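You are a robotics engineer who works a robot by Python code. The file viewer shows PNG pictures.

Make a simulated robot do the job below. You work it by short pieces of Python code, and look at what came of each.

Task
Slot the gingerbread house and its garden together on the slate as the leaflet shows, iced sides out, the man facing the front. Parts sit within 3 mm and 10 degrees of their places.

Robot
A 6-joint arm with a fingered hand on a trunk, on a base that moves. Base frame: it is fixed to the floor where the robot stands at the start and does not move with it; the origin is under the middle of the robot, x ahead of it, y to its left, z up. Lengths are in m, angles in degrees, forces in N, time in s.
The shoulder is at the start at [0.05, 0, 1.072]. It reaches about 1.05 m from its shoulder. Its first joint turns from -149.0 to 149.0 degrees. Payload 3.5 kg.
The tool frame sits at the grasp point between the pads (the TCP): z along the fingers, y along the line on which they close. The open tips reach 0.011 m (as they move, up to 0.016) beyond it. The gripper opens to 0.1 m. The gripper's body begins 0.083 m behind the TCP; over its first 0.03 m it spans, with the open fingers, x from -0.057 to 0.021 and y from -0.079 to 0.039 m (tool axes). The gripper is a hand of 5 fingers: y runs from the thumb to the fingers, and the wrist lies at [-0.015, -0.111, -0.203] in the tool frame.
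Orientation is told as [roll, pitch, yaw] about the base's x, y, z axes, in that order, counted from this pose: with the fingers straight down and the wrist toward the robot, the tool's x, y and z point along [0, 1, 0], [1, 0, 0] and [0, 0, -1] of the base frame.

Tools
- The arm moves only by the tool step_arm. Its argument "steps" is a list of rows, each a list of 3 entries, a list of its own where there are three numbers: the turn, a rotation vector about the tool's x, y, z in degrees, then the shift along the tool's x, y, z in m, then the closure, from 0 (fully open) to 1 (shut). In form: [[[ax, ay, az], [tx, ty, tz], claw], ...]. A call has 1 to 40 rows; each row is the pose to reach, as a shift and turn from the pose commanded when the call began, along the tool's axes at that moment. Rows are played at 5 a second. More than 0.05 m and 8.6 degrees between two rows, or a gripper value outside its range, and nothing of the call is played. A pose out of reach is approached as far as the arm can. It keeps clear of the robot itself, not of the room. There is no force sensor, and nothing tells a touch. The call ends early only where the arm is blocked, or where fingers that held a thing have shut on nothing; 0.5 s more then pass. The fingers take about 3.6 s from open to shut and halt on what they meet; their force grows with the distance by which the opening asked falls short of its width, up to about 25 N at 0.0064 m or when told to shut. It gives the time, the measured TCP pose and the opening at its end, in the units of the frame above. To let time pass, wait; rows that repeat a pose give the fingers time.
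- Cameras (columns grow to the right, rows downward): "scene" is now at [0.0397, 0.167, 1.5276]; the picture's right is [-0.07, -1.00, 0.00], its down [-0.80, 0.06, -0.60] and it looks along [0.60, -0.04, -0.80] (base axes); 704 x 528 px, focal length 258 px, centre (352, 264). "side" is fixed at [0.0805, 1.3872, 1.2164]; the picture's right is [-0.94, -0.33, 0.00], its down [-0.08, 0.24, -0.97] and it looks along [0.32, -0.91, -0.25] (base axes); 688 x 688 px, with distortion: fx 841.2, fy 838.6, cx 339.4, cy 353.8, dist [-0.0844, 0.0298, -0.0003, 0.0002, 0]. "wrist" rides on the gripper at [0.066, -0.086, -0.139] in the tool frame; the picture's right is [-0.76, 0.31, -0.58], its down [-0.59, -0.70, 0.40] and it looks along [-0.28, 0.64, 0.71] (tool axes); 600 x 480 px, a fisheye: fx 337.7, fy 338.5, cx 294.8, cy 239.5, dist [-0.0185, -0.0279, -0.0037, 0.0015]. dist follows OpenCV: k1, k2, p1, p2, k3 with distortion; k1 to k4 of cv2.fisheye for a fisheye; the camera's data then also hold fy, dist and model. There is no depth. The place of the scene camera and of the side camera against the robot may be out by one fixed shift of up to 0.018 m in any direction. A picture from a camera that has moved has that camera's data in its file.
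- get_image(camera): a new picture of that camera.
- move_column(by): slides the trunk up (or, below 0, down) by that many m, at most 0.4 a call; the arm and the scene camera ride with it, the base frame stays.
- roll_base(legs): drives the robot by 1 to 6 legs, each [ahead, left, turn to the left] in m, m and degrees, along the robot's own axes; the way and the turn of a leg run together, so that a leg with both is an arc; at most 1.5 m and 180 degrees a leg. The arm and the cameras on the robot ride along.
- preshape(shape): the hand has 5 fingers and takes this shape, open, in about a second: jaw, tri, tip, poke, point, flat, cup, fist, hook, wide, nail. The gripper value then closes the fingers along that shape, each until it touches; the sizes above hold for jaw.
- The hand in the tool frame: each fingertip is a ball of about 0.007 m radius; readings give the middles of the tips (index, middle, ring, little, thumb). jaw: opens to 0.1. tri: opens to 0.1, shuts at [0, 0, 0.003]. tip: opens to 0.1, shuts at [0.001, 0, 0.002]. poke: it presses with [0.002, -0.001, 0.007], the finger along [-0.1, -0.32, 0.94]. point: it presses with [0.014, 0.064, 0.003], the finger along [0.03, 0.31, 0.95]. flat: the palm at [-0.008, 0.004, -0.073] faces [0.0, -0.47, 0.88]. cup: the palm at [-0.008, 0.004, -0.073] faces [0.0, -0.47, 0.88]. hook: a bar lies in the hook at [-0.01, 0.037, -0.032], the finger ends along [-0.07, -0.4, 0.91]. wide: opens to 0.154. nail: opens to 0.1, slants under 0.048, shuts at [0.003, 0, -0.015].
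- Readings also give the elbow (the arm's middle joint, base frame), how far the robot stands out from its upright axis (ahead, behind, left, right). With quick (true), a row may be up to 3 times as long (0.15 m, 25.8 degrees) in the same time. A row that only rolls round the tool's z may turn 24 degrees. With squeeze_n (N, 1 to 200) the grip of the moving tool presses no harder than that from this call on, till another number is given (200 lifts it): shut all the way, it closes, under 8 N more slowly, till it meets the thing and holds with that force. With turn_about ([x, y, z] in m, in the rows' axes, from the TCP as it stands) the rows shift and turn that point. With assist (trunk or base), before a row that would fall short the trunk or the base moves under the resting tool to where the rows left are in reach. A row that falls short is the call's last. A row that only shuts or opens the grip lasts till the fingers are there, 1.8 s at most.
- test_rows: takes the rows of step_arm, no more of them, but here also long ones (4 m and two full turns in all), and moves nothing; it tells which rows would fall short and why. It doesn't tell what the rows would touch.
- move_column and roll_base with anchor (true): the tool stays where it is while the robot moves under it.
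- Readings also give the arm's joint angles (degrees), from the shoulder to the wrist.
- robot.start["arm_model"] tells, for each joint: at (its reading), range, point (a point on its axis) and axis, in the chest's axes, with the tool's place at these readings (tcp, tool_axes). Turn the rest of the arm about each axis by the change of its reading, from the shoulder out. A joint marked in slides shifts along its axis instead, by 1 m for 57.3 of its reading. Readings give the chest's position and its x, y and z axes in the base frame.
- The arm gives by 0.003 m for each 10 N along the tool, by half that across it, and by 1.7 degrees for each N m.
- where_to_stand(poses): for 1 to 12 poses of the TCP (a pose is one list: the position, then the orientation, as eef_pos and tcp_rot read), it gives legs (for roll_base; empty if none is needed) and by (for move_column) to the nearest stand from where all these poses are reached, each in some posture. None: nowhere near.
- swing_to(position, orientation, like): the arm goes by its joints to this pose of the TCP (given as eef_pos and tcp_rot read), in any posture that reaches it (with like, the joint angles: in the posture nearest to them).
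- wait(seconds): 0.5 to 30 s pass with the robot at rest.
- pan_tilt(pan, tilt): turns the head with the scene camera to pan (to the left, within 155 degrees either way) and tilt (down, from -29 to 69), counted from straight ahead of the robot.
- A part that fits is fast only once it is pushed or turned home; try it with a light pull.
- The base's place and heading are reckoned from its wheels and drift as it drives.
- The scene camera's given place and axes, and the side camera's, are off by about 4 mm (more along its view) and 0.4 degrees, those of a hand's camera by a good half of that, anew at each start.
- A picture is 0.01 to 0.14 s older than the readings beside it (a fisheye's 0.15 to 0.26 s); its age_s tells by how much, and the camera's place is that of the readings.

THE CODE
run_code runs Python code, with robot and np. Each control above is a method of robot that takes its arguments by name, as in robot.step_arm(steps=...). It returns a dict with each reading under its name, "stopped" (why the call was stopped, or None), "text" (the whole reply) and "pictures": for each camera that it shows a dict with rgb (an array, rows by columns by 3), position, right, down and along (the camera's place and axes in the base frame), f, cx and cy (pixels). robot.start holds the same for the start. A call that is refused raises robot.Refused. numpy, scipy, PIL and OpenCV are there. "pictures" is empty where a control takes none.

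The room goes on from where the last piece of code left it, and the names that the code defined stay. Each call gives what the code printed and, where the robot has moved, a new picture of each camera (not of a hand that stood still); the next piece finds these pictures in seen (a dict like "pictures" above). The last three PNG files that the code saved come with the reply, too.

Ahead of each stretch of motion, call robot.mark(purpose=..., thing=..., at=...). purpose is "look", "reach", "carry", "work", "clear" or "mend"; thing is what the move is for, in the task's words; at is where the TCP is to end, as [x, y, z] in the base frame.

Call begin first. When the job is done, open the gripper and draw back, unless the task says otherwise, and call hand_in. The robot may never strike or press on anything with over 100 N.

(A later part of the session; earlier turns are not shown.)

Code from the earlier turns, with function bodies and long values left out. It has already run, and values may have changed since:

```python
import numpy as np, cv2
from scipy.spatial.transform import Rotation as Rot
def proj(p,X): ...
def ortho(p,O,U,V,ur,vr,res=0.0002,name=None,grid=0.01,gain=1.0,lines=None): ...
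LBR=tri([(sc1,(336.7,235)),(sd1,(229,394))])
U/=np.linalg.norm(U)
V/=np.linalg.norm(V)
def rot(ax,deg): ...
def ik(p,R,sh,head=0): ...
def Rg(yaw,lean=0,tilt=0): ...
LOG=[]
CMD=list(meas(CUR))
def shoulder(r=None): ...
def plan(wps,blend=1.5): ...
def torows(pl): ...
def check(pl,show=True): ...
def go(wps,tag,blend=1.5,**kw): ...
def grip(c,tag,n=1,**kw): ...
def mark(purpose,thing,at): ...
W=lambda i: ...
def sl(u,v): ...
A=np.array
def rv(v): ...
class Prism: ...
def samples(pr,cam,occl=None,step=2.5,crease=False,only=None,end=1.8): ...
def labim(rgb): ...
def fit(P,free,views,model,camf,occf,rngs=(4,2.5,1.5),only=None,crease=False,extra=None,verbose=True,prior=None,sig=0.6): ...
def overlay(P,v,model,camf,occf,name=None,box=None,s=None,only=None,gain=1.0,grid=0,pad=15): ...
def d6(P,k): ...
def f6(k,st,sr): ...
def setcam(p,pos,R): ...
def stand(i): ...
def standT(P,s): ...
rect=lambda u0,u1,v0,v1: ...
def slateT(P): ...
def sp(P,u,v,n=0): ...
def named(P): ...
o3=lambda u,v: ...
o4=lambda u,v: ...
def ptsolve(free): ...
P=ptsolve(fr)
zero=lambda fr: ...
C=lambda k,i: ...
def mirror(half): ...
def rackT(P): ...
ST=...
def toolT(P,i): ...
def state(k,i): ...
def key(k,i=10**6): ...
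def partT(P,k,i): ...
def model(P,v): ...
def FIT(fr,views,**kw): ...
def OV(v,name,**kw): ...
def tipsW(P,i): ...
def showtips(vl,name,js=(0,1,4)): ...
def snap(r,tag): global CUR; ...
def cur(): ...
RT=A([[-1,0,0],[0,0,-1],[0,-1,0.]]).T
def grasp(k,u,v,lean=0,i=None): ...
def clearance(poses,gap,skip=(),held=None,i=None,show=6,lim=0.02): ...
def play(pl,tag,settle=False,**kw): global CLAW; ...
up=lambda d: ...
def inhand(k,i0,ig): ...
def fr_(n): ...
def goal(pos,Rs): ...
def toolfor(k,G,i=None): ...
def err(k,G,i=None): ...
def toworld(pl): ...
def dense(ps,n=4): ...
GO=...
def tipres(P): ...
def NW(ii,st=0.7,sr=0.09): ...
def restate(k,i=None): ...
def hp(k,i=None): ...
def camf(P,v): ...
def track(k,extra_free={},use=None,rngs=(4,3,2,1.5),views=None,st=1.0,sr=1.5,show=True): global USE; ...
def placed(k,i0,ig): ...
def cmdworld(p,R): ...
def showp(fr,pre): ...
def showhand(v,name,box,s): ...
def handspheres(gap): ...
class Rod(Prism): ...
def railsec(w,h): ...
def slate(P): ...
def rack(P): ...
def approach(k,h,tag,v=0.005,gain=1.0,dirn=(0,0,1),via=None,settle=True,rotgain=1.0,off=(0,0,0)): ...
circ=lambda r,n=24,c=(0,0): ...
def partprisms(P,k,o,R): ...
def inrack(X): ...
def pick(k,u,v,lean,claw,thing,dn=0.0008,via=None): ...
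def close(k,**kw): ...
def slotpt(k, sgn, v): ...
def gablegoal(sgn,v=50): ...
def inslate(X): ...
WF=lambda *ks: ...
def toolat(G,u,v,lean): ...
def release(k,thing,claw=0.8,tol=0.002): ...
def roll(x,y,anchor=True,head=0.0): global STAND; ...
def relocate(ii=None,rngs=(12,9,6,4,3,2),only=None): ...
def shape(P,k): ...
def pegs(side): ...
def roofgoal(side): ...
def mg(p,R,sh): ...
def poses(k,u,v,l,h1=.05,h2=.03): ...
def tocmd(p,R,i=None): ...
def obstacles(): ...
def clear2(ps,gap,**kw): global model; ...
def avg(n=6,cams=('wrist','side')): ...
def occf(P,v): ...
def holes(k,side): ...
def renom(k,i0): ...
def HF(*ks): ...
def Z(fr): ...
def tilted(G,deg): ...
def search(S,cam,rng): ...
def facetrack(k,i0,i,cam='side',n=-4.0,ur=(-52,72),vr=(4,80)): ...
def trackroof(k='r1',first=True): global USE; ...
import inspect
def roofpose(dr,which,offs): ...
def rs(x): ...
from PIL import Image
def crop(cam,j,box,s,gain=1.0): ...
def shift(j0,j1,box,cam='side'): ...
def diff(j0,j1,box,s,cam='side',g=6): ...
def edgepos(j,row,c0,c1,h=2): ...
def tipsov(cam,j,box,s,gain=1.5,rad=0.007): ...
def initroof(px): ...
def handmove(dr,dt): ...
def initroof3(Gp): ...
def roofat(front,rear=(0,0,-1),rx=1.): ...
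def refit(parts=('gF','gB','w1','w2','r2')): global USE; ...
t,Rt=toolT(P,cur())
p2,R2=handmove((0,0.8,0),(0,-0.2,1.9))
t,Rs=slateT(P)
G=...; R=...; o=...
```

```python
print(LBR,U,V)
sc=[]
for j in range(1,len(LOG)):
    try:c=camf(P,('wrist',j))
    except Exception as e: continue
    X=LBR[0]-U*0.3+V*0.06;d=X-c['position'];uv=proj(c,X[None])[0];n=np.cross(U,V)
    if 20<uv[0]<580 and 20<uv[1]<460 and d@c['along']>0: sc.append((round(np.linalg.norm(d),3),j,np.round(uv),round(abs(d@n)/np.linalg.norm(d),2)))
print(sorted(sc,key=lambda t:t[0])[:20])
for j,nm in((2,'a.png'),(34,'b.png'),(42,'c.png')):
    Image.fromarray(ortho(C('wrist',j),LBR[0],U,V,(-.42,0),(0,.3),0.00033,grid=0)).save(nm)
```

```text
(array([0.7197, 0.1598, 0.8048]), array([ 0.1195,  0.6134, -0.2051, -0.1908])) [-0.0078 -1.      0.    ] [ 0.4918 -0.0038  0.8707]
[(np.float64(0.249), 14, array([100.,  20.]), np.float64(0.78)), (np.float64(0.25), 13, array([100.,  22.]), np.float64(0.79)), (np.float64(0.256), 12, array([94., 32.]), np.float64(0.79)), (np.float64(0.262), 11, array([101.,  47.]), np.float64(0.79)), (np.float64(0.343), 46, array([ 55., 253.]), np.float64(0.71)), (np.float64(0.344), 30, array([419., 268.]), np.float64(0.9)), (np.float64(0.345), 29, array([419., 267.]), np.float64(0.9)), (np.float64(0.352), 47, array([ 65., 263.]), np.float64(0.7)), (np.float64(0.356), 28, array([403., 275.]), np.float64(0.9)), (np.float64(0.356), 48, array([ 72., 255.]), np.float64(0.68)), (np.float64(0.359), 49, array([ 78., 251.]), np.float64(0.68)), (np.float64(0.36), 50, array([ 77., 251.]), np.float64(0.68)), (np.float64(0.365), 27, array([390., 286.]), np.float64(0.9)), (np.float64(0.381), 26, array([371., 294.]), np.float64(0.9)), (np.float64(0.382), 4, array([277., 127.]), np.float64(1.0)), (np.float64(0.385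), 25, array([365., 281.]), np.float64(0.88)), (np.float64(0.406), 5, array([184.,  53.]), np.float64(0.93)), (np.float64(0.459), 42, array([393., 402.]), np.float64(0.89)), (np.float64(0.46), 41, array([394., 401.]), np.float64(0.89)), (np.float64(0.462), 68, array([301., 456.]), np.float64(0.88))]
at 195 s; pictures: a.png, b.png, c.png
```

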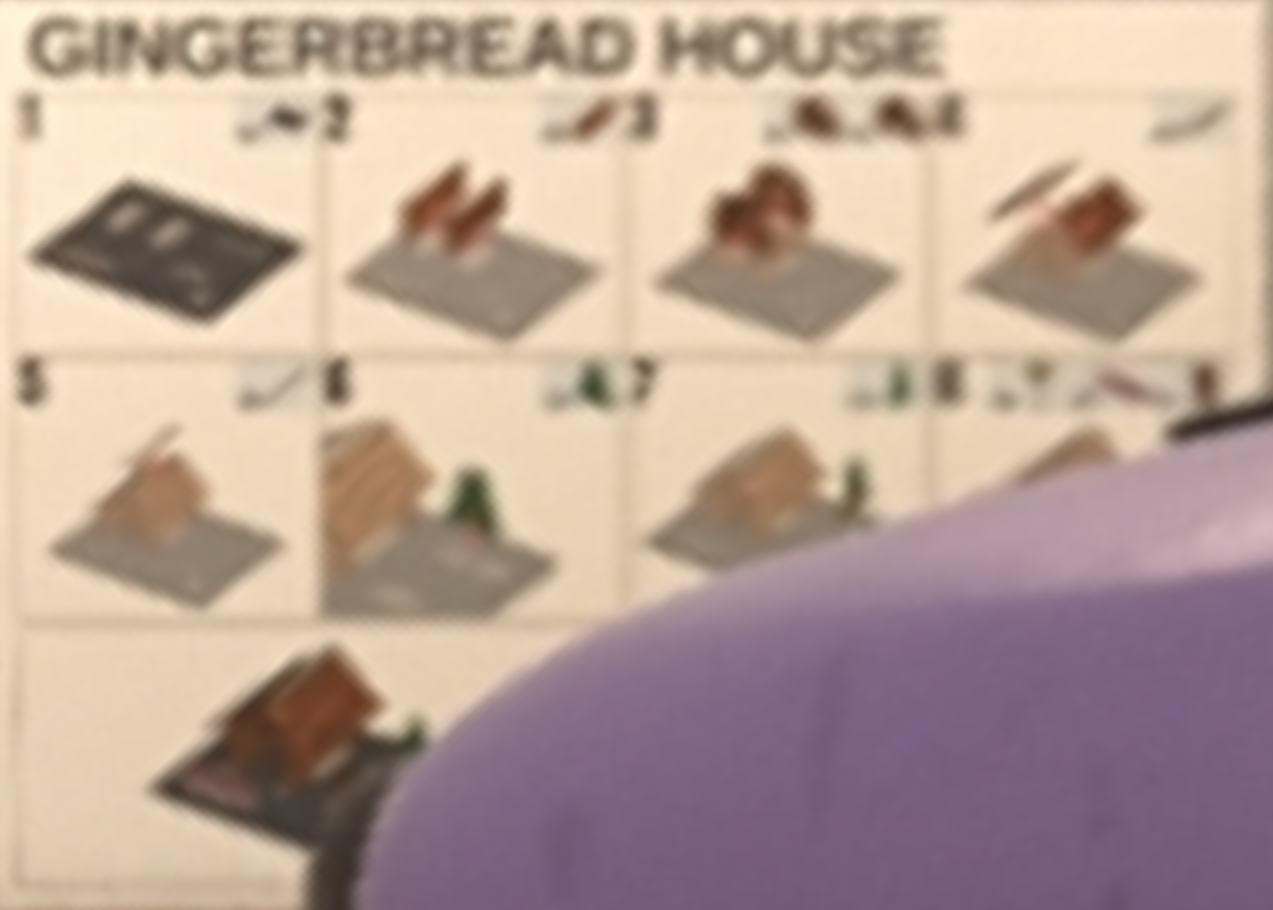

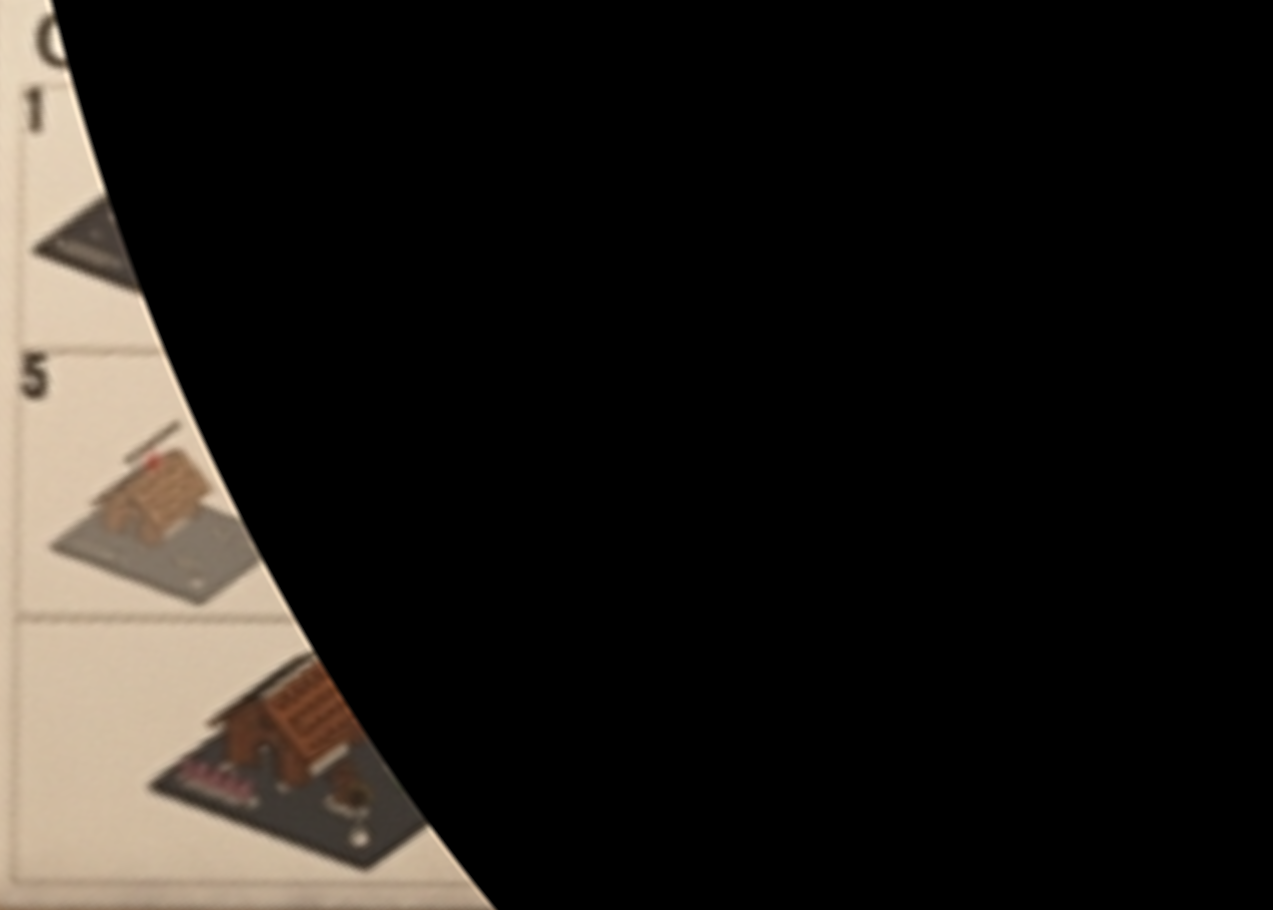

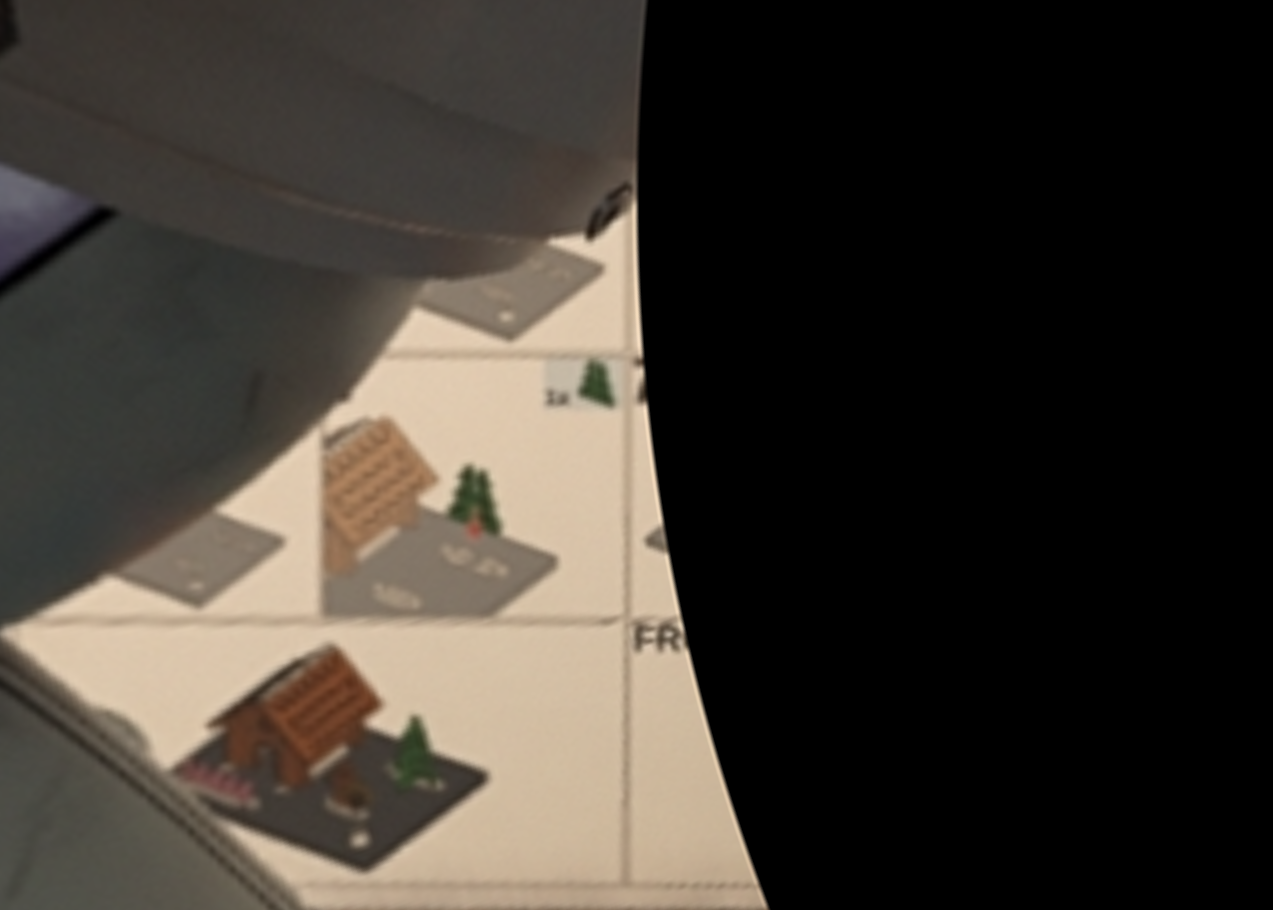

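```python
GV={'cane':(0,1),'tA':(0,25),'tB':(0,58),'lol':(0,63),'fence':(0,22),'man':(0,40)}
def margin(Q): return min((Q[3]-0)*5,(19-Q[3])*5,164-abs(Q[4]),115-abs(Q[5]),172-abs(Q[6]),Q[1]-38)
PO={}
for q,(u,v) in GV.items():
    for ln in range(-40,41,10):
        a=grasp(q,u,v,ln);b=toolat(GO[q](),u,v,ln);PO[q,ln]=[a,(a[0]+up(.08),a[1]),b,(b[0]+up(.06),b[1])]
res=[]
for x in np.arange(-.28,0.01,.02):
  for y in np.arange(-.1,.62,.04):
    for z in(1.213,1.16,1.11):
        sh=A([x+.052,y,z]);m={k:min(margin(ik(p,R,sh,0)) for p,R in v) for k,v in PO.items() if abs(k[1])<=(40 if k[0]=='man' else 20)}
        res.append((x,y,z,m))
def best(m,q,L): 
    c=[(m[q,l],l) for l in L];return max(c)
out=sorted([(min(best(m,q,L)[0] for q,L in(('cane',(0,)),('tA',(0,)),('tB',(0,)),('lol',(0,)),('fence',(0,)))),round(x,2),round(y,2),z) for x,y,z,m in res],reverse=True);print(np.round(out[:8],2))
out=sorted([(min(best(m,q,L)[0] for q,L in(('cane',(-10,0,10)),('tA',(-20,0,20)),('tB',(-20,0,20)),('lol',(-20,0,20)),('fence',(-10,0,10)),('man',range(-40,41,10)))),round(x,2),round(y,2),z,best(m,'man',range(-40,41,10))[1]) for x,y,z,m in res],reverse=True);print(np.round(out[:8],2))
out=sorted([(best(m,'man',range(-40,41,10))[0],round(x,2),round(y,2),z,best(m,'man',range(-40,41,10))[1]) for x,y,z,m in res],reverse=True);print(np.round(out[:12],2))
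```

```text
[[ 7.96 -0.22  0.26  1.11]
 [ 7.88 -0.22  0.26  1.16]
 [ 7.72 -0.22  0.22  1.11]
 [ 7.65 -0.22  0.22  1.16]
 [ 6.9  -0.22  0.3   1.21]
 [ 6.47 -0.22  0.26  1.21]
 [ 6.25 -0.22  0.3   1.11]
 [ 6.16 -0.22  0.3   1.16]]
[[ 1.83 -0.14 -0.06  1.16 40.  ]
 [ 1.44 -0.18  0.02  1.11 40.  ]
 [ 1.29 -0.1  -0.1   1.21 40.  ]
 [ 1.18 -0.16 -0.02  1.16 40.  ]
 [ 1.11 -0.14 -0.06  1.11 40.  ]
 [ 0.68 -0.16 -0.02  1.11 40.  ]
 [ 0.43 -0.18  0.14  1.21 20.  ]
 [ 0.3  -0.2   0.14  1.21 20.  ]]
[[ 9.23 -0.08 -0.1   1.11 40.  ]
 [ 8.32 -0.1  -0.1   1.11 40.  ]
 [ 8.21 -0.1  -0.06  1.16 30.  ]
 [ 7.46 -0.08 -0.1   1.16 30.  ]
 [ 6.93 -0.1  -0.06  1.11 40.  ]
 [ 6.8  -0.06 -0.1   1.16 40.  ]
 [ 6.53 -0.12 -0.06  1.11 40.  ]
 [ 6.28 -0.1  -0.02  1.21 30.  ]
 [ 6.27 -0.1  -0.06  1.21 30.  ]
 [ 6.06 -0.12 -0.02  1.16 30.  ]
 [ 6.03 -0.1  -0.1   1.16 40.  ]
 [ 5.88 -0.12 -0.02  1.21 30.  ]]
at 195 s; pictures: none, as the robot has not moved
```

```python
for x,y,z in[(-.22,.27,1.213),(-.10,-.03,1.213),(-.13,0.02,1.213),(-.15,0.06,1.213)]:
    sh=A([x+.052,y,z]);print(x,y,z)
    for q in GV:
        print('  ',q,[ (ln,round(min(margin(ik(p,R,sh,0)) for p,R in PO[q,ln][:2])),round(min(margin(ik(p,R,sh,0)) for p,R in PO[q,ln][2:]))) for ln in(0,10,20,30,40)])
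sh=A([-.10+.052,-.03,1.213])
for q,ln in(('cane',0),('tA',30),('tB',0),('man',30)):
    print(q,[np.round(ik(p,R,sh,0)).tolist() for p,R in PO[q,ln]])
```

```text
-0.22 0.27 1.213
   cane [(0, 14, 15), (10, 18, 25), (20, 22, 34), (30, 25, 42), (40, 26, 40)]
   tA [(0, 14, 37), (10, 11, 37), (20, 9, 36), (30, 8, 33), (40, 9, 29)]
   tB [(0, 39, 7), (10, 38, 17), (20, 36, 26), (30, 35, 34), (40, 35, 37)]
   lol [(0, 40, 9), (10, 40, 10), (20, 39, 12), (30, 38, 15), (40, 37, 19)]
   fence [(0, 20, 22), (10, 25, 27), (20, 30, 32), (30, 33, 34), (40, 34, 33)]
   man [(0, 38, -4), (10, 38, -4), (20, 37, -7), (30, 36, -4), (40, 34, -5)]
-0.1 -0.03 1.213
   cane [(0, 19, 8), (10, 18, 16), (20, 18, 24), (30, 19, 31), (40, 21, 37)]
   tA [(0, -18, 34), (10, -14, 28), (20, -10, 22), (30, -4, 15), (40, 2, 8)]
   tB [(0, 7, 17), (10, 9, 27), (20, 13, 35), (30, 17, 38), (40, 22, 36)]
   lol [(0, 20, 19), (10, 23, 25), (20, 27, 33), (30, 31, 37), (40, 36, 31)]
   fence [(0, 7, 33), (10, 6, 25), (20, 5, 17), (30, 5, 8), (40, 7, -1)]
   man [(0, 3, -2), (10, 4, 3), (20, 6, 7), (30, 8, 7), (40, 12, 0)]
-0.13 0.02 1.213
   cane [(0, 29, 9), (10, 28, 18), (20, 27, 26), (30, 27, 34), (40, 28, 40)]
   tA [(0, -14, 35), (10, -12, 30), (20, -8, 25), (30, -4, 19), (40, 1, 12)]
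   tB [(0, 12, 16), (10, 13, 25), (20, 16, 34), (30, 19, 38), (40, 23, 36)]
   lol [(0, 24, 15), (10, 26, 21), (20, 29, 28), (30, 33, 34), (40, 36, 35)]
   fence [(0, 19, 37), (10, 16, 32), (20, 14, 24), (30, 14, 16), (40, 14, 8)]
   man [(0, 11, -1), (10, 11, 3), (20, 12, 5), (30, 13, 3), (40, 16, -3)]
-0.15 0.06 1.213
   cane [(0, 34, 11), (10, 34, 20), (20, 33, 28), (30, 32, 36), (40, 31, 41)]
   tA [(0, -11, 37), (10, -10, 32), (20, -7, 27), (30, -3, 21), (40, 1, 15)]
   tB [(0, 16, 15), (10, 16, 24), (20, 18, 33), (30, 21, 38), (40, 24, 36)]
   lol [(0, 28, 13), (10, 29, 18), (20, 32, 24), (30, 34, 30), (40, 36, 36)]
   fence [(0, 27, 36), (10, 24, 37), (20, 22, 30), (30, 21, 22), (40, 20, 14)]
   man [(0, 17, -1), (10, 16, 1), (20, 16, 4), (30, 17, 1), (40, 19, -6)]
cane [[5.0, 71.0, 0.0, 5.0, 8.0, -34.0, -13.0], [5.0, 78.0, 0.0, 4.0, 7.0, -42.0, -11.0], [-38.0, 83.0, 0.0, 17.0, 34.0, -65.0, -66.0], [-38.0, 88.0, 0.0, 17.0, 33.0, -69.0, -64.0]]
tA [[-34.0, 67.0, 0.0, 1.0, -52.0, -57.0, 48.0], [-34.0, 76.0, 0.0, -1.0, -48.0, -62.0, 40.0], [-46.0, 75.0, 0.0, 16.0, -48.0, -69.0, 46.0], [-46.0, 80.0, 0.0, 15.0, -47.0, -72.0, 43.0]]
tB [[-17.0, 74.0, 0.0, 2.0, -14.0, -39.0, 22.0], [-17.0, 83.0, 0.0, 1.0, -12.0, -47.0, 20.0], [-27.0, 79.0, 0.0, 16.0, 37.0, -68.0, -79.0], [-27.0, 84.0, 0.0, 15.0, 36.0, -72.0, -76.0]]
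man [[-17.0, 70.0, 0.0, 3.0, -48.0, -46.0, 31.0], [-17.0, 79.0, 0.0, 2.0, -43.0, -52.0, 23.0], [-31.0, 77.0, 0.0, 17.0, 39.0, -102.0, -165.0], [-31.0, 81.0, 0.0, 16.0, 40.0, -105.0, -162.0]]
at 195 s; pictures: none, as the robot has not moved
```

```python
G=GO['r1']();u=G[1][:,0]
w=[(CMD[0]-u*0.004,None,0.004),(CMD[0]-u*0.03,None,0.012),([0.425,0.55,0.965],Rot.from_rotvec(0.3*Rot.from_matrix(Rg(20)@CMD[1].T).as_rotvec()).as_matrix()@CMD[1],0.03),([0.48,0.33,0.975],Rg(15),0.04,0.8)]
pl=plan(w,1.5);check(pl);c=clear2(dense(toworld(pl))[1:],0.015,show=8);c=clear2(dense(toworld(pl)[4:]),0.02,show=8)
assert min(v[0] for v in c.values())>0.008 if c else True
mark('clear','left roof',[0.48,0.33,0.975])
play(pl,'clear of r1',settle=True);avg()
Image.fromarray(crop('side',cur(),(110,390,310,530),6,1.5)).save('c.png')
```

```text
rows 15 slide -0.0..6.4 j4 18..134 j5 -54..-22 j6 -172..-31
clearance mm: ['thumb-r1 2.8 @0', 'finger-r1 3.2 @7', 'finger-gF 4.3 @0', 'thumb-gF 4.7 @0', 'rest-r2 15.9 @0', 'thumb-w2 16.9 @0', 'rest-r1 17.9 @0', 'thumb-r2 19.3 @0']
clearance mm: ['finger-r1 18.9 @0']
rows 15 slide -0.0..6.4 j4 18..134 j5 -54..-22 j6 -172..-31
Traceback (most recent call last):
  File "code106", line 6, in <module>
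    play(pl,'clear of r1',settle=True);avg()
    ~~~~^^^^^^^^^^^^^^^^^^^^^^^^^^^^^^
  File "code21", line 45, in play
    assert check(pl),'joint limit'
           ~~~~~^^^^
AssertionError: joint limit
at 195 s; pictures: none, as the robot has not moved
```

```python
Rw=Rot.from_rotvec(G[1]@np.radians([0,0,-1.0])).as_matrix()@CMD[1]
w=[(CMD[0]-u*0.004,None,0.004),(CMD[0]-u*0.03,Rw,0.012),([0.435,0.555,0.965],Rot.from_rotvec(0.25*Rot.from_matrix(Rg(20)@CMD[1].T).as_rotvec()).as_matrix()@CMD[1],0.03),([0.51,0.33,0.975],Rg(15),0.04,0.8)]
pl=plan(w,1.5);assert check(pl);c=clear2(dense(toworld(pl))[1:],0.015,show=8);c=clear2(dense(toworld(pl)[4:]),0.02,show=8)
assert min(v[0] for v in c.values())>0.008 if c else True
mark('clear','left roof',[0.51,0.33,0.975])
play(pl,'clear of r1',settle=True);avg()
Image.fromarray(crop('side',cur(),(110,390,310,530),6,1.5)).save('c.png')
```

```text
rows 15 slide 0.6..8.1 j4 18..133 j5 -54..-23 j6 -171..-30
clearance mm: ['thumb-r1 2.8 @0', 'finger-r1 3.2 @7', 'finger-gF 4.4 @0', 'thumb-gF 4.7 @0', 'rest-r2 15.9 @0', 'thumb-w2 16.9 @0', 'rest-r1 17.9 @0', 'thumb-r2 19.3 @0']
clearance mm: ['finger-r1 19.9 @0']
rows 15 slide 0.6..8.1 j4 18..133 j5 -54..-23 j6 -171..-30
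#72 clear of r1 t 199.3 stopped None [0.5101, 0.3293, 0.9771] [0.0, -0.2, 15.2] gap 0.0196 q [9.8, 86.9, 0.0, 8.1, 18.1, -53.7, -30.9]
   meas-cmd mm [ 0.1 -0.7  2.1] deg [ 0.05 -0.19  0.2 ] chest [-0.2562, 0.3868, 1.2123]
at 199 s; pictures: scene, wrist, side, c.png
```

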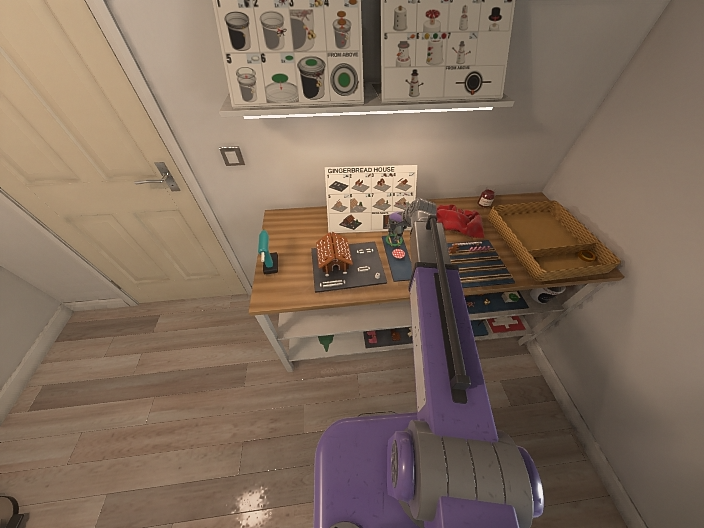

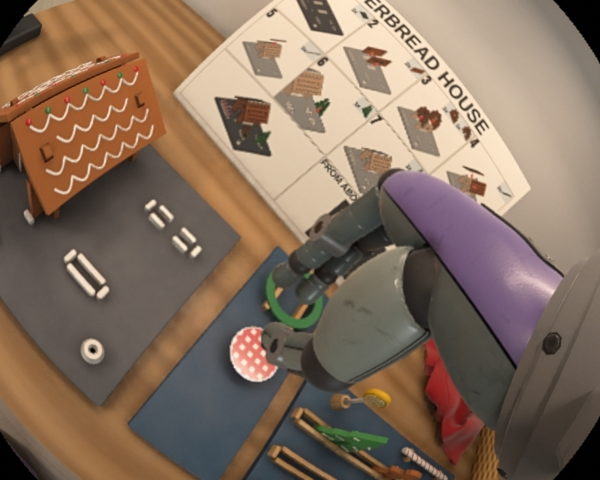

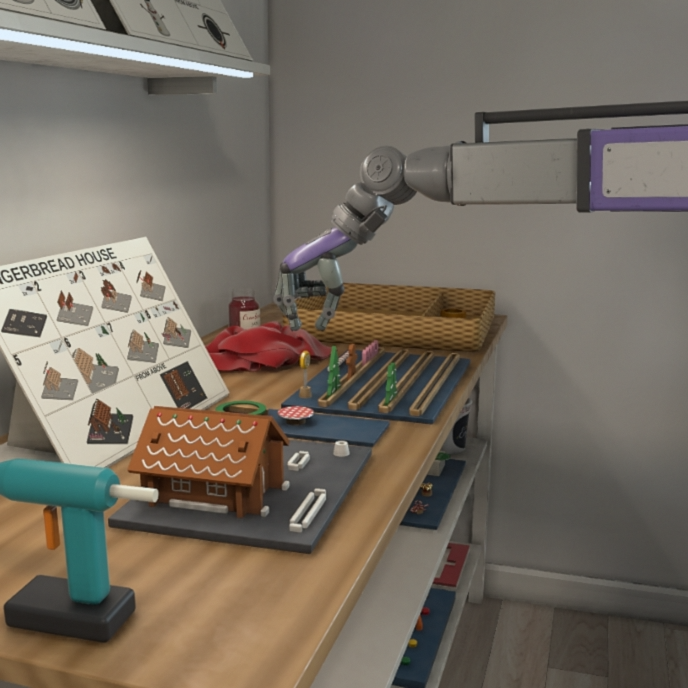

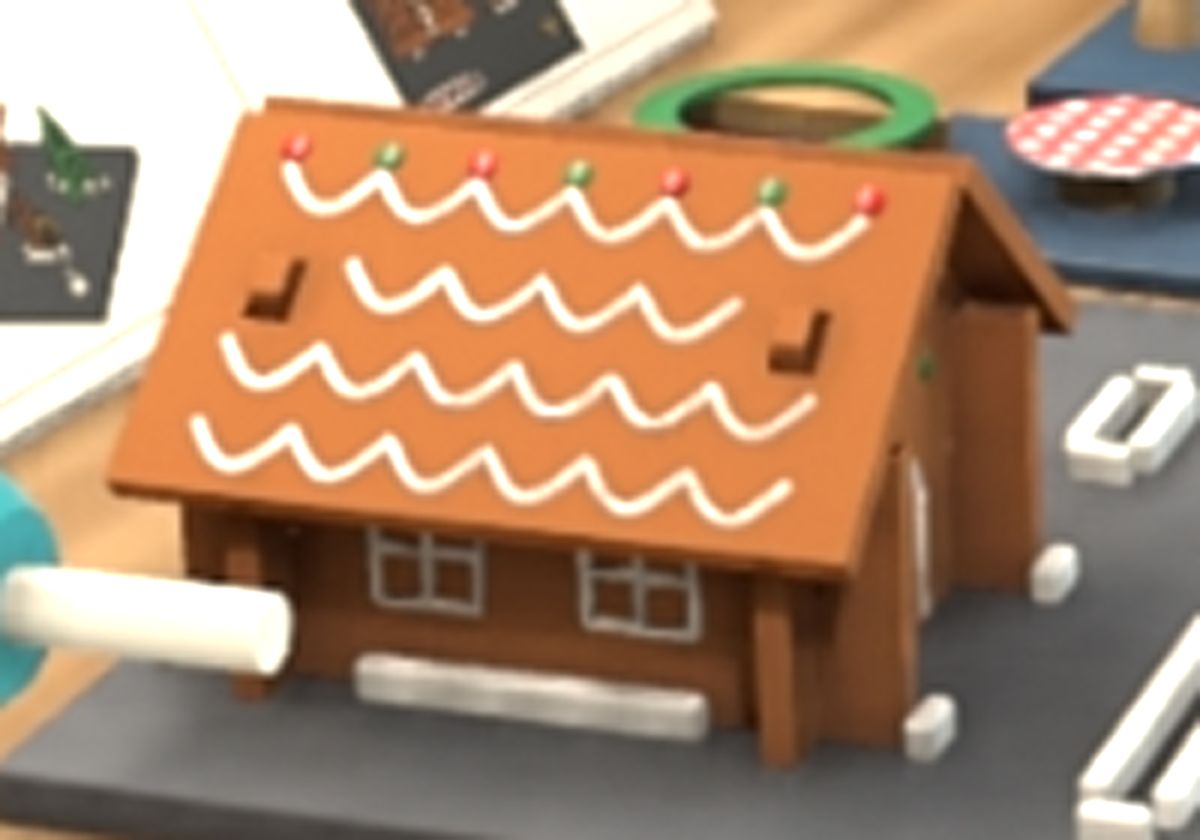

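```python
i=cur();avg(10)
FIT(NW([i],2,0.15),[('wrist',i)],only=['S','K','tB'],rngs=(6,4,3,2),crease=0.3)
Image.fromarray(np.vstack([crop('side',j,(130,470,300,525),7,1.8) for j in(60,72)]+[diff(60,72,(130,470,300,525),7)])).save('a.png')
for nm,b in {'gB foot':(146,503,160,512),'win rear':(168,484,192,496),'win front':(204,488,228,500),'gF foot':(232,510,248,521),'w2 foot':(157,499,168,508)}.items(): print(nm,[shift(60,j,b) for j in(66,67,72)])
OV(('wrist',i),'b.png',box=(0,40,260,400),s=3.5,gain=1.2)
ims=[]
for j in(4,5,35,36,72):
    t,Rs=slateT(P);ims.append(ortho(C('wrist',j),sp(P,P['L.u'],P['L.v'],P['L.h']),Rs[:,0],Rs[:,1],(-.016,.016),(-.016,.016),0.0001,grid=0))
    for rr in(30,80): cv2.circle(ims[-1],(160,160),rr,(0,255,255),1)
Image.fromarray(np.hstack(ims)).save('c.png')
```

```text
{('wrist', 72): (690, 0.21)}
nw72.x=-0.87(0.31)  nw72.y=0.35(0.28)  nw72.z=0.15(0.22)  nw72.rx=0.22(0.04)  nw72.ry=-0.11(0.06)  nw72.rz=0.14(0.02)
gB foot [(0.981, array([ 0.04, -0.09])), (0.964, array([-0.44, -0.25])), (0.958, array([-0.65, -0.2 ]))]
win rear [(0.969, array([-0.27, -0.13])), (0.941, array([ 0.28, -0.25])), (0.913, array([-0.01, -0.3 ]))]
win front [(0.951, array([-0.09, -0.26])), (0.944, array([-0.01,  0.18])), (0.93, array([-0.11,  0.17]))]
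gF foot [(0.991, array([ 0.18, -0.05])), (0.987, array([0.05, 0.05])), (0.989, array([0.  , 0.01]))]
w2 foot [(0.992, array([-0.06,  0.02])), (0.957, array([ 0.39, -0.7 ])), (0.965, array([ 0.41, -0.61]))]
at 199 s; pictures: a.png, b.png, c.png
```

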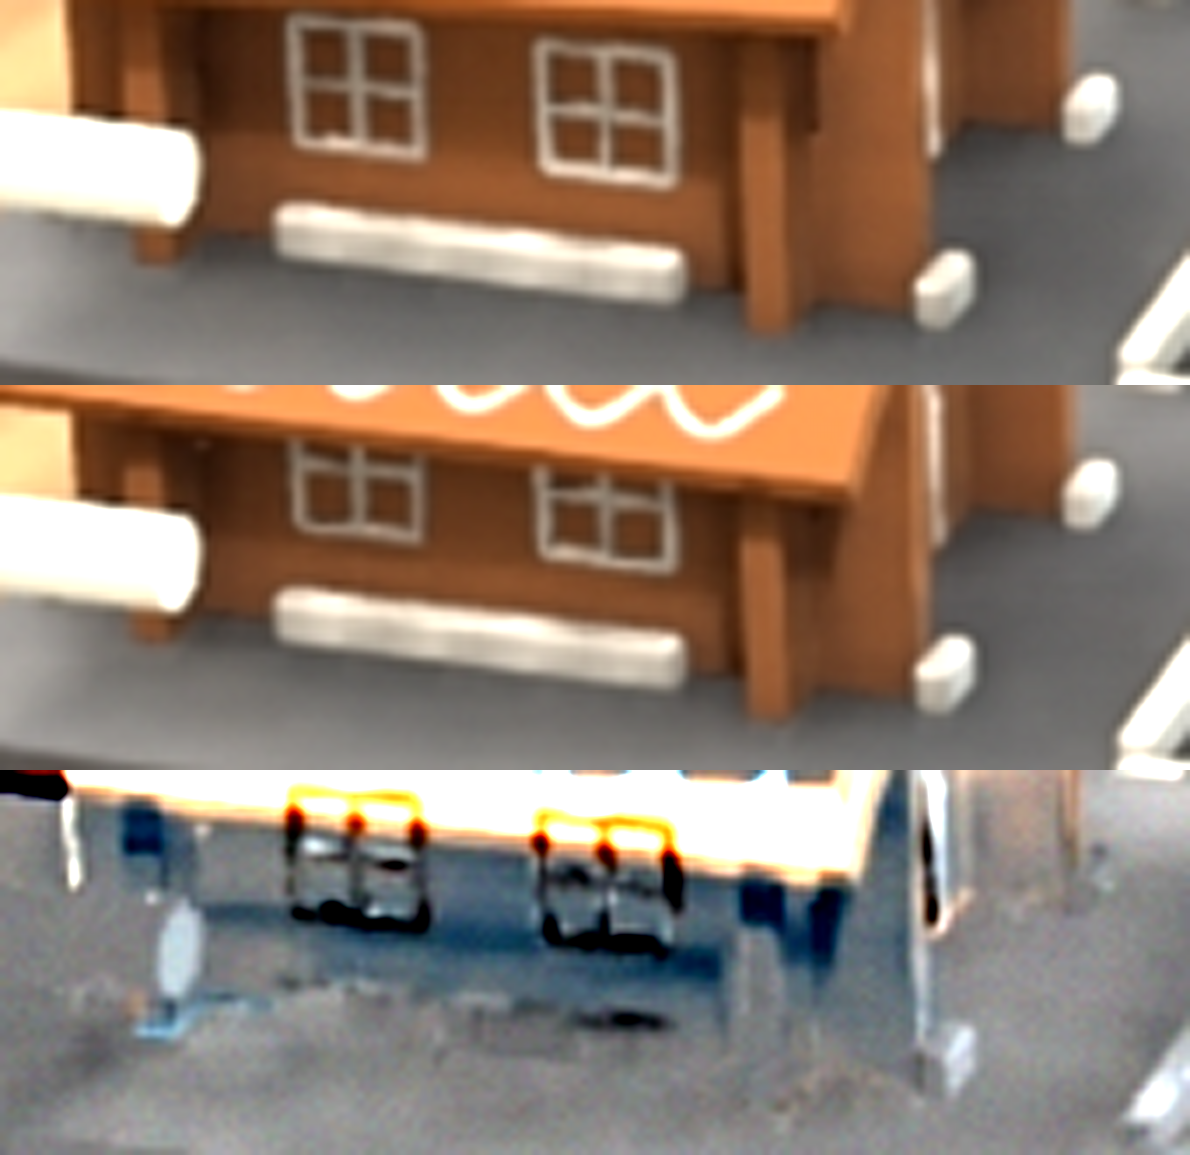

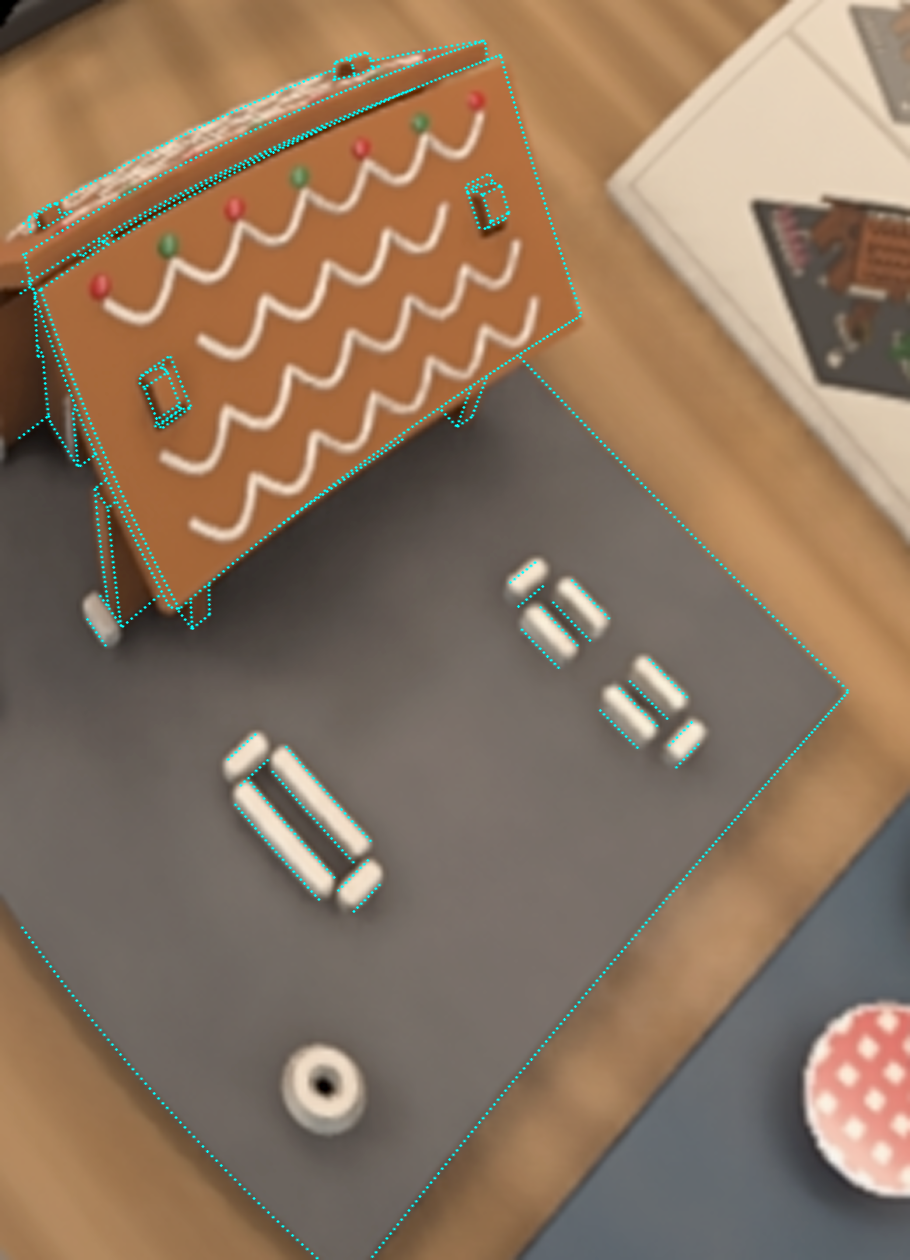

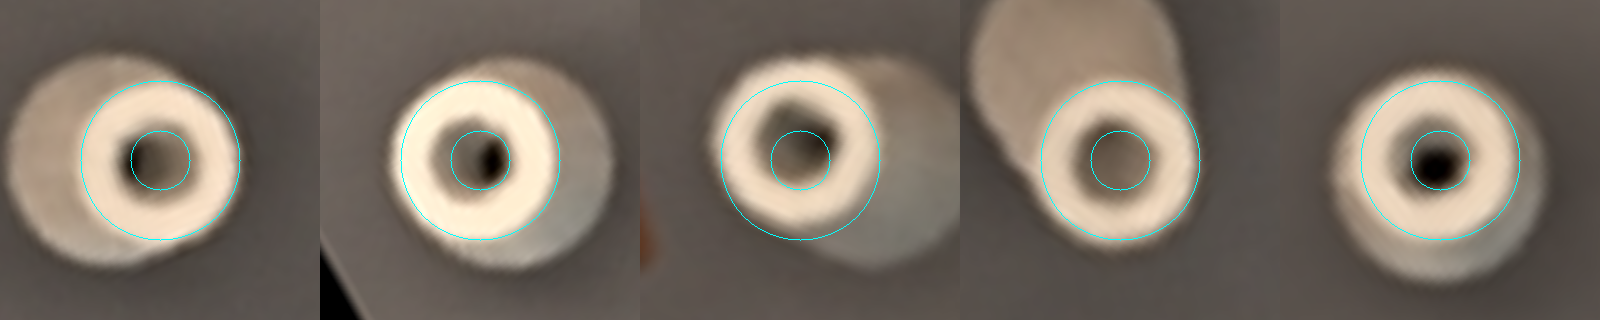

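```python
P['L.u']=115.4;P['L.v']=-85.0;P['L.h']=16.
HOUSE=('w1','w2','gF','gB','r1','r2')
def housefit(ii,side=True):
    fr=dict(NW(ii,1,0.1))
    for q in HOUSE: fr.update(f6(key(q),1.0,0.8))
    FIT(fr,[('wrist',j) for j in ii]+([('side',ii[-1])] if side else []),only=['S']+list(HOUSE),rngs=(4,3,2,1.5),crease=0.3,verbose='s')
    t,Rs=slateT(P)
    for q in HOUSE:
        o,R=partT(P,q,ii[-1]);M=Rs.T@R;M0=np.round(M) if q[0]!='r' else np.sign(np.round(M,1))*A([[0,.766,.643],[1,0,0],[0,.643,.766]]);c=o+R[:,1]*{'w':.03,'g':.045,'r':.042}[q[0]]
        print(q,'origin',np.round(inslate(o)-[P['H.u'],P['H.v'],0],1),'centre',np.round(inslate(c)-[P['H.u'],P['H.v'],0],1),'deg',np.round(np.degrees(Rot.from_matrix(M@M0.T).as_rotvec()),1))
housefit([71,72])
pg,Rgp=grasp('cane',0,1,0);mark('reach','candy cane',pg)
roll(-0.22,0.27,anchor=False)
p,R=tocmd(pg+up(0.055),Rgp);print(p)
pl=plan([(A([0.585,0.0,0.955]),R,0.04,0.78),(p+up(.02),R,0.035),(p,R,0.02)]);check(pl);c=clear2(dense(toworld(pl)),0.022,lim=0.04)
assert min(v[0] for v in c.values())>0.02
play(pl,'over cane',settle=True);avg();relocate()
OV(('wrist',cur()),'a.png',box=(0,0,600,480),s=2)
```

```text
{('wrist', 71): (984, 0.25), ('wrist', 72): (812, 0.25), ('side', 72): (829, 0.31)}
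w1 origin [37.8 -0.8  1.2] centre [38.  -0.6 31.2] deg [-0.3  0.5  0.9]
w2 origin [-37.5  -0.6   1. ] centre [-37.6  -0.5  31. ] deg [-0.1 -0.2  0.2]
gF origin [  1.2 -54.4   0.5] centre [  1.6 -54.8  45.5] deg [ 0.5  0.5 -0. ]
gB origin [ 0.1 54.6  0.5] centre [ 0.3 54.2 45.5] deg [0.5 0.4 0.5]
r1 origin [-65.6   0.9  49.6] centre [-32.8   0.4  75.7] deg [ 0.6  1.5 -0.5]
r2 origin [69.   0.2 48.4] centre [36.5  0.2 75.1] deg [-0.  -0.6  0.2]
#73 stand4 t 200.9 stopped None [0.5503, 0.2057, 0.976] [0.0, -0.2, 15.3] gap 0.0196 q [9.8, 86.9, 0.0, 8.2, 18.2, -53.7, -31.0]
[-0.2176, 0.2657, 0.5] [-0.2176, 0.2637, 1.2119] [-0.708, 0.002]
[ 0.5982 -0.0504  0.8746]
rows 11 slide 8.4..15.3 j4 18..23 j5 -54..-49 j6 -41..-31
clearance mm: ['thumb-fence 31.0 @40']
rows 11 slide 8.4..15.3 j4 18..23 j5 -54..-49 j6 -41..-31
#74 over cane t 203.9 stopped None [0.5965, -0.0486, 0.8733] [-0.1, 0.2, 3.0] gap 0.0212 q [27.4, 79.6, 0.0, 15.3, 23.1, -48.9, -40.4]
   meas-cmd mm [-1.7  1.8 -1.3] deg [-0.07  0.16  0.05] chest [-0.2176, 0.2634, 1.2119]
{('wrist', 74): (1409, 0.29)}
st4.x=0.43(0.81)  st4.y=-6.90(0.62)  st4.rz=-0.44(0.08)  nw74.x=-0.01(0.60)  nw74.y=0.02(0.60)  nw74.z=-0.51(0.10)  nw74.rx=-0.16(0.04)  nw74.ry=0.07(0.04)  nw74.rz=0.00(0.08)
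at 204 s; pictures: scene, wrist, side, a.png
```

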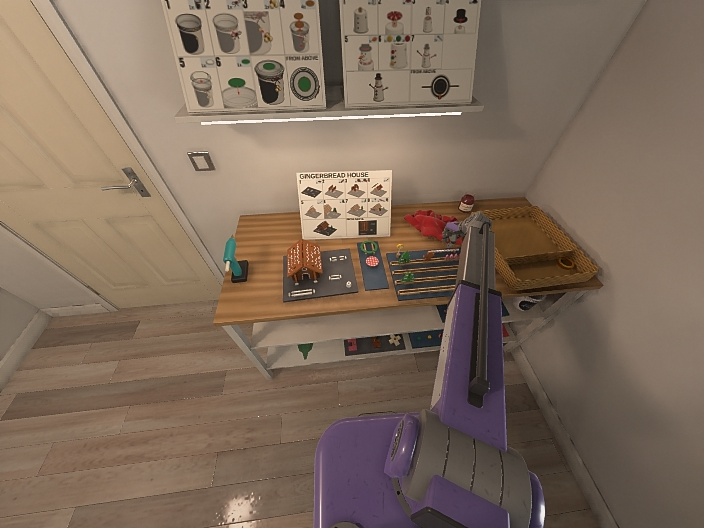

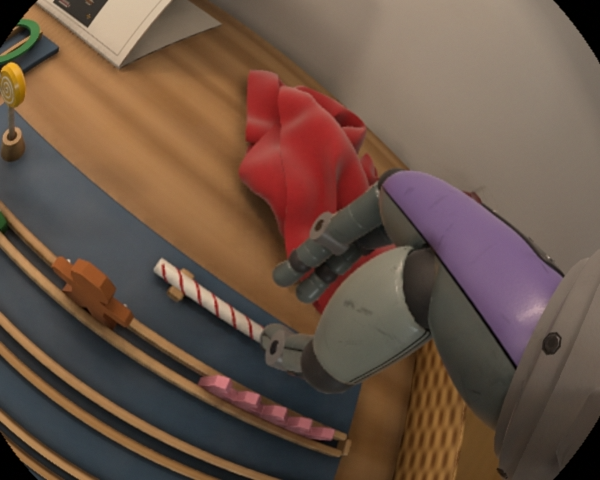

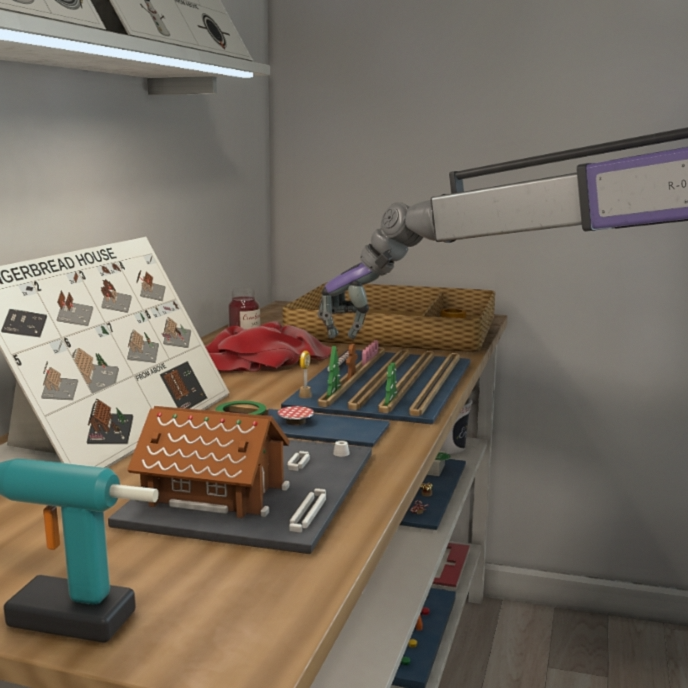

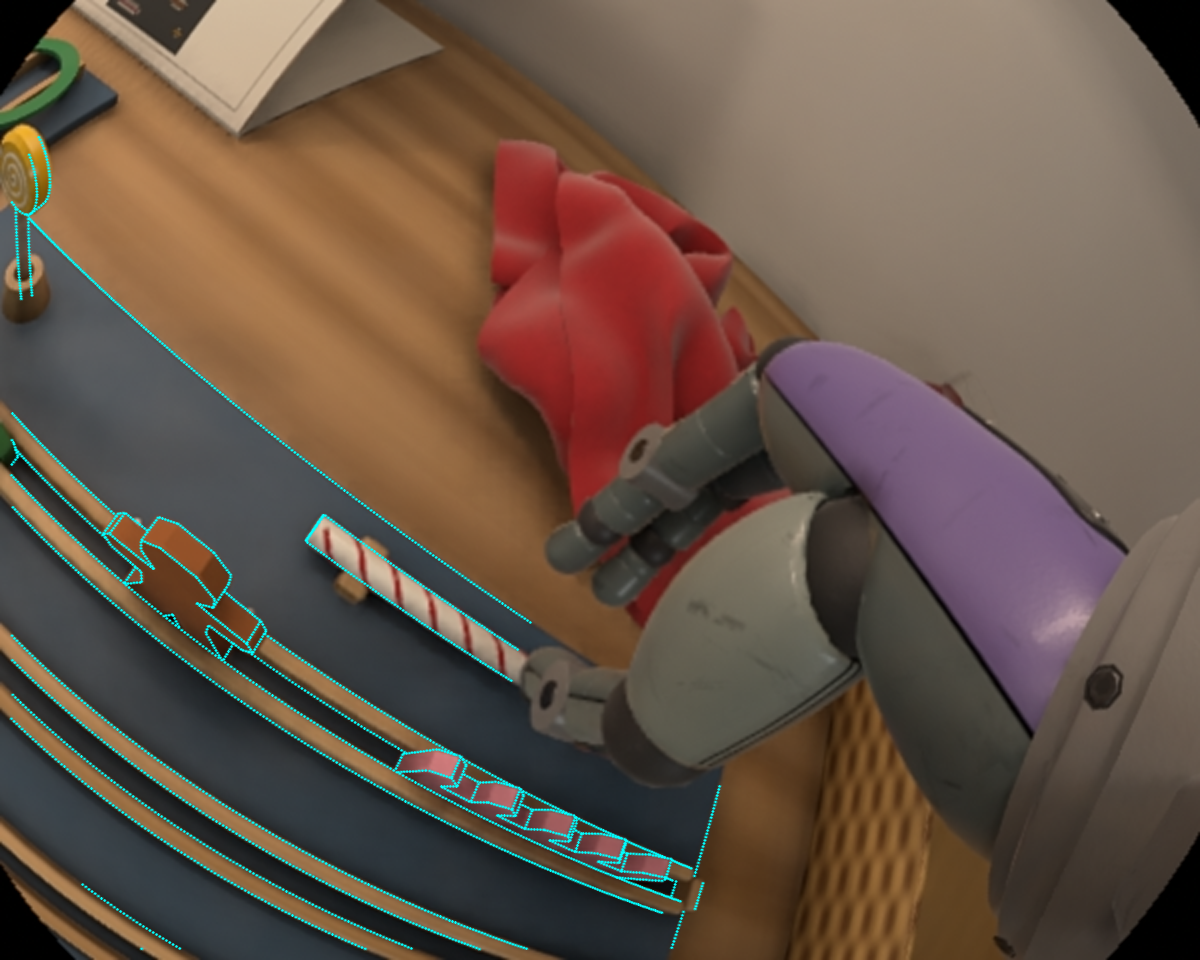

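```python
i=cur();kk=key('cane')
FIT({**NW([i],1,0.1),kk+'.x':1,kk+'.z':0.7,kk+'.ry':0.6},[('wrist',i)],rngs=(3,2),crease=0.3,prior={k:P.get(k,0) for k in(kk+'.x',kk+'.z',kk+'.ry')})
def pick(k,u,v,lean,claw,thing,dn=0.0008,via=None,lim=0.002):
    pg,Rgp=grasp(k,u,v,lean);pg=pg+Rgp[:,1]*dn;p,R=tocmd(pg,Rgp);mark('reach',thing,pg)
    pl=plan([(p+(up(.02) if via is None else A(via)),R,0.02,claw),(p,R,0.012)]);c=clear2(dense(toworld(pl)),0.021);assert min(v[0] for v in c.values())>lim
    play(pl,'at '+k,settle=True);FIT(NW([cur()],2,0.1),[('wrist',cur())],rngs=(5,3,2),crease=0.3,verbose='s');hp(k)
pick('cane',0,5,0,0.78,'candy cane')
OV(('wrist',cur()),'a.png',box=(100,170,400,420),s=4)
```

```text
{('wrist', 74): (1411, 0.27)}
nw74.x=0.05(0.13)  nw74.y=0.18(0.16)  nw74.z=-0.61(0.10)  nw74.rx=-0.18(0.04)  nw74.ry=0.08(0.04)  nw74.rz=-0.02(0.02)  cane@0.x=-0.14(0.13)  cane@0.z=-0.65(0.09)  cane@0.ry=0.03(0.12)
clearance mm: ['finger-K 3.6 @16', 'thumb-K 3.6 @16', 'thumb-cane 4.2 @16', 'thumb-fence 4.5 @16', 'finger-cane 6.1 @16', 'finger-table 12.5 @16']
rows 5 slide 15.4..16.0 j4 24..25 j5 -48..-46 j6 -43..-41
#75 at cane t 205.8 stopped None [0.6002, -0.0513, 0.8249] [0.2, -0.3, 2.9] gap 0.0212 q [27.6, 76.0, 0.0, 16.0, 25.4, -45.5, -42.9]
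   meas-cmd mm [-0.2 -0.1 -1.1] deg [-0.01 -0.06 -0.02] chest [-0.2176, 0.2634, 1.2119]
{('wrist', 75): (1340, 0.26)}
cane 75 TCP in part mm [ 0.62  5.47 -1.61] part turn in hand [-0.25  0.03  0.15]
at 206 s; pictures: scene, wrist, side, a.png
```

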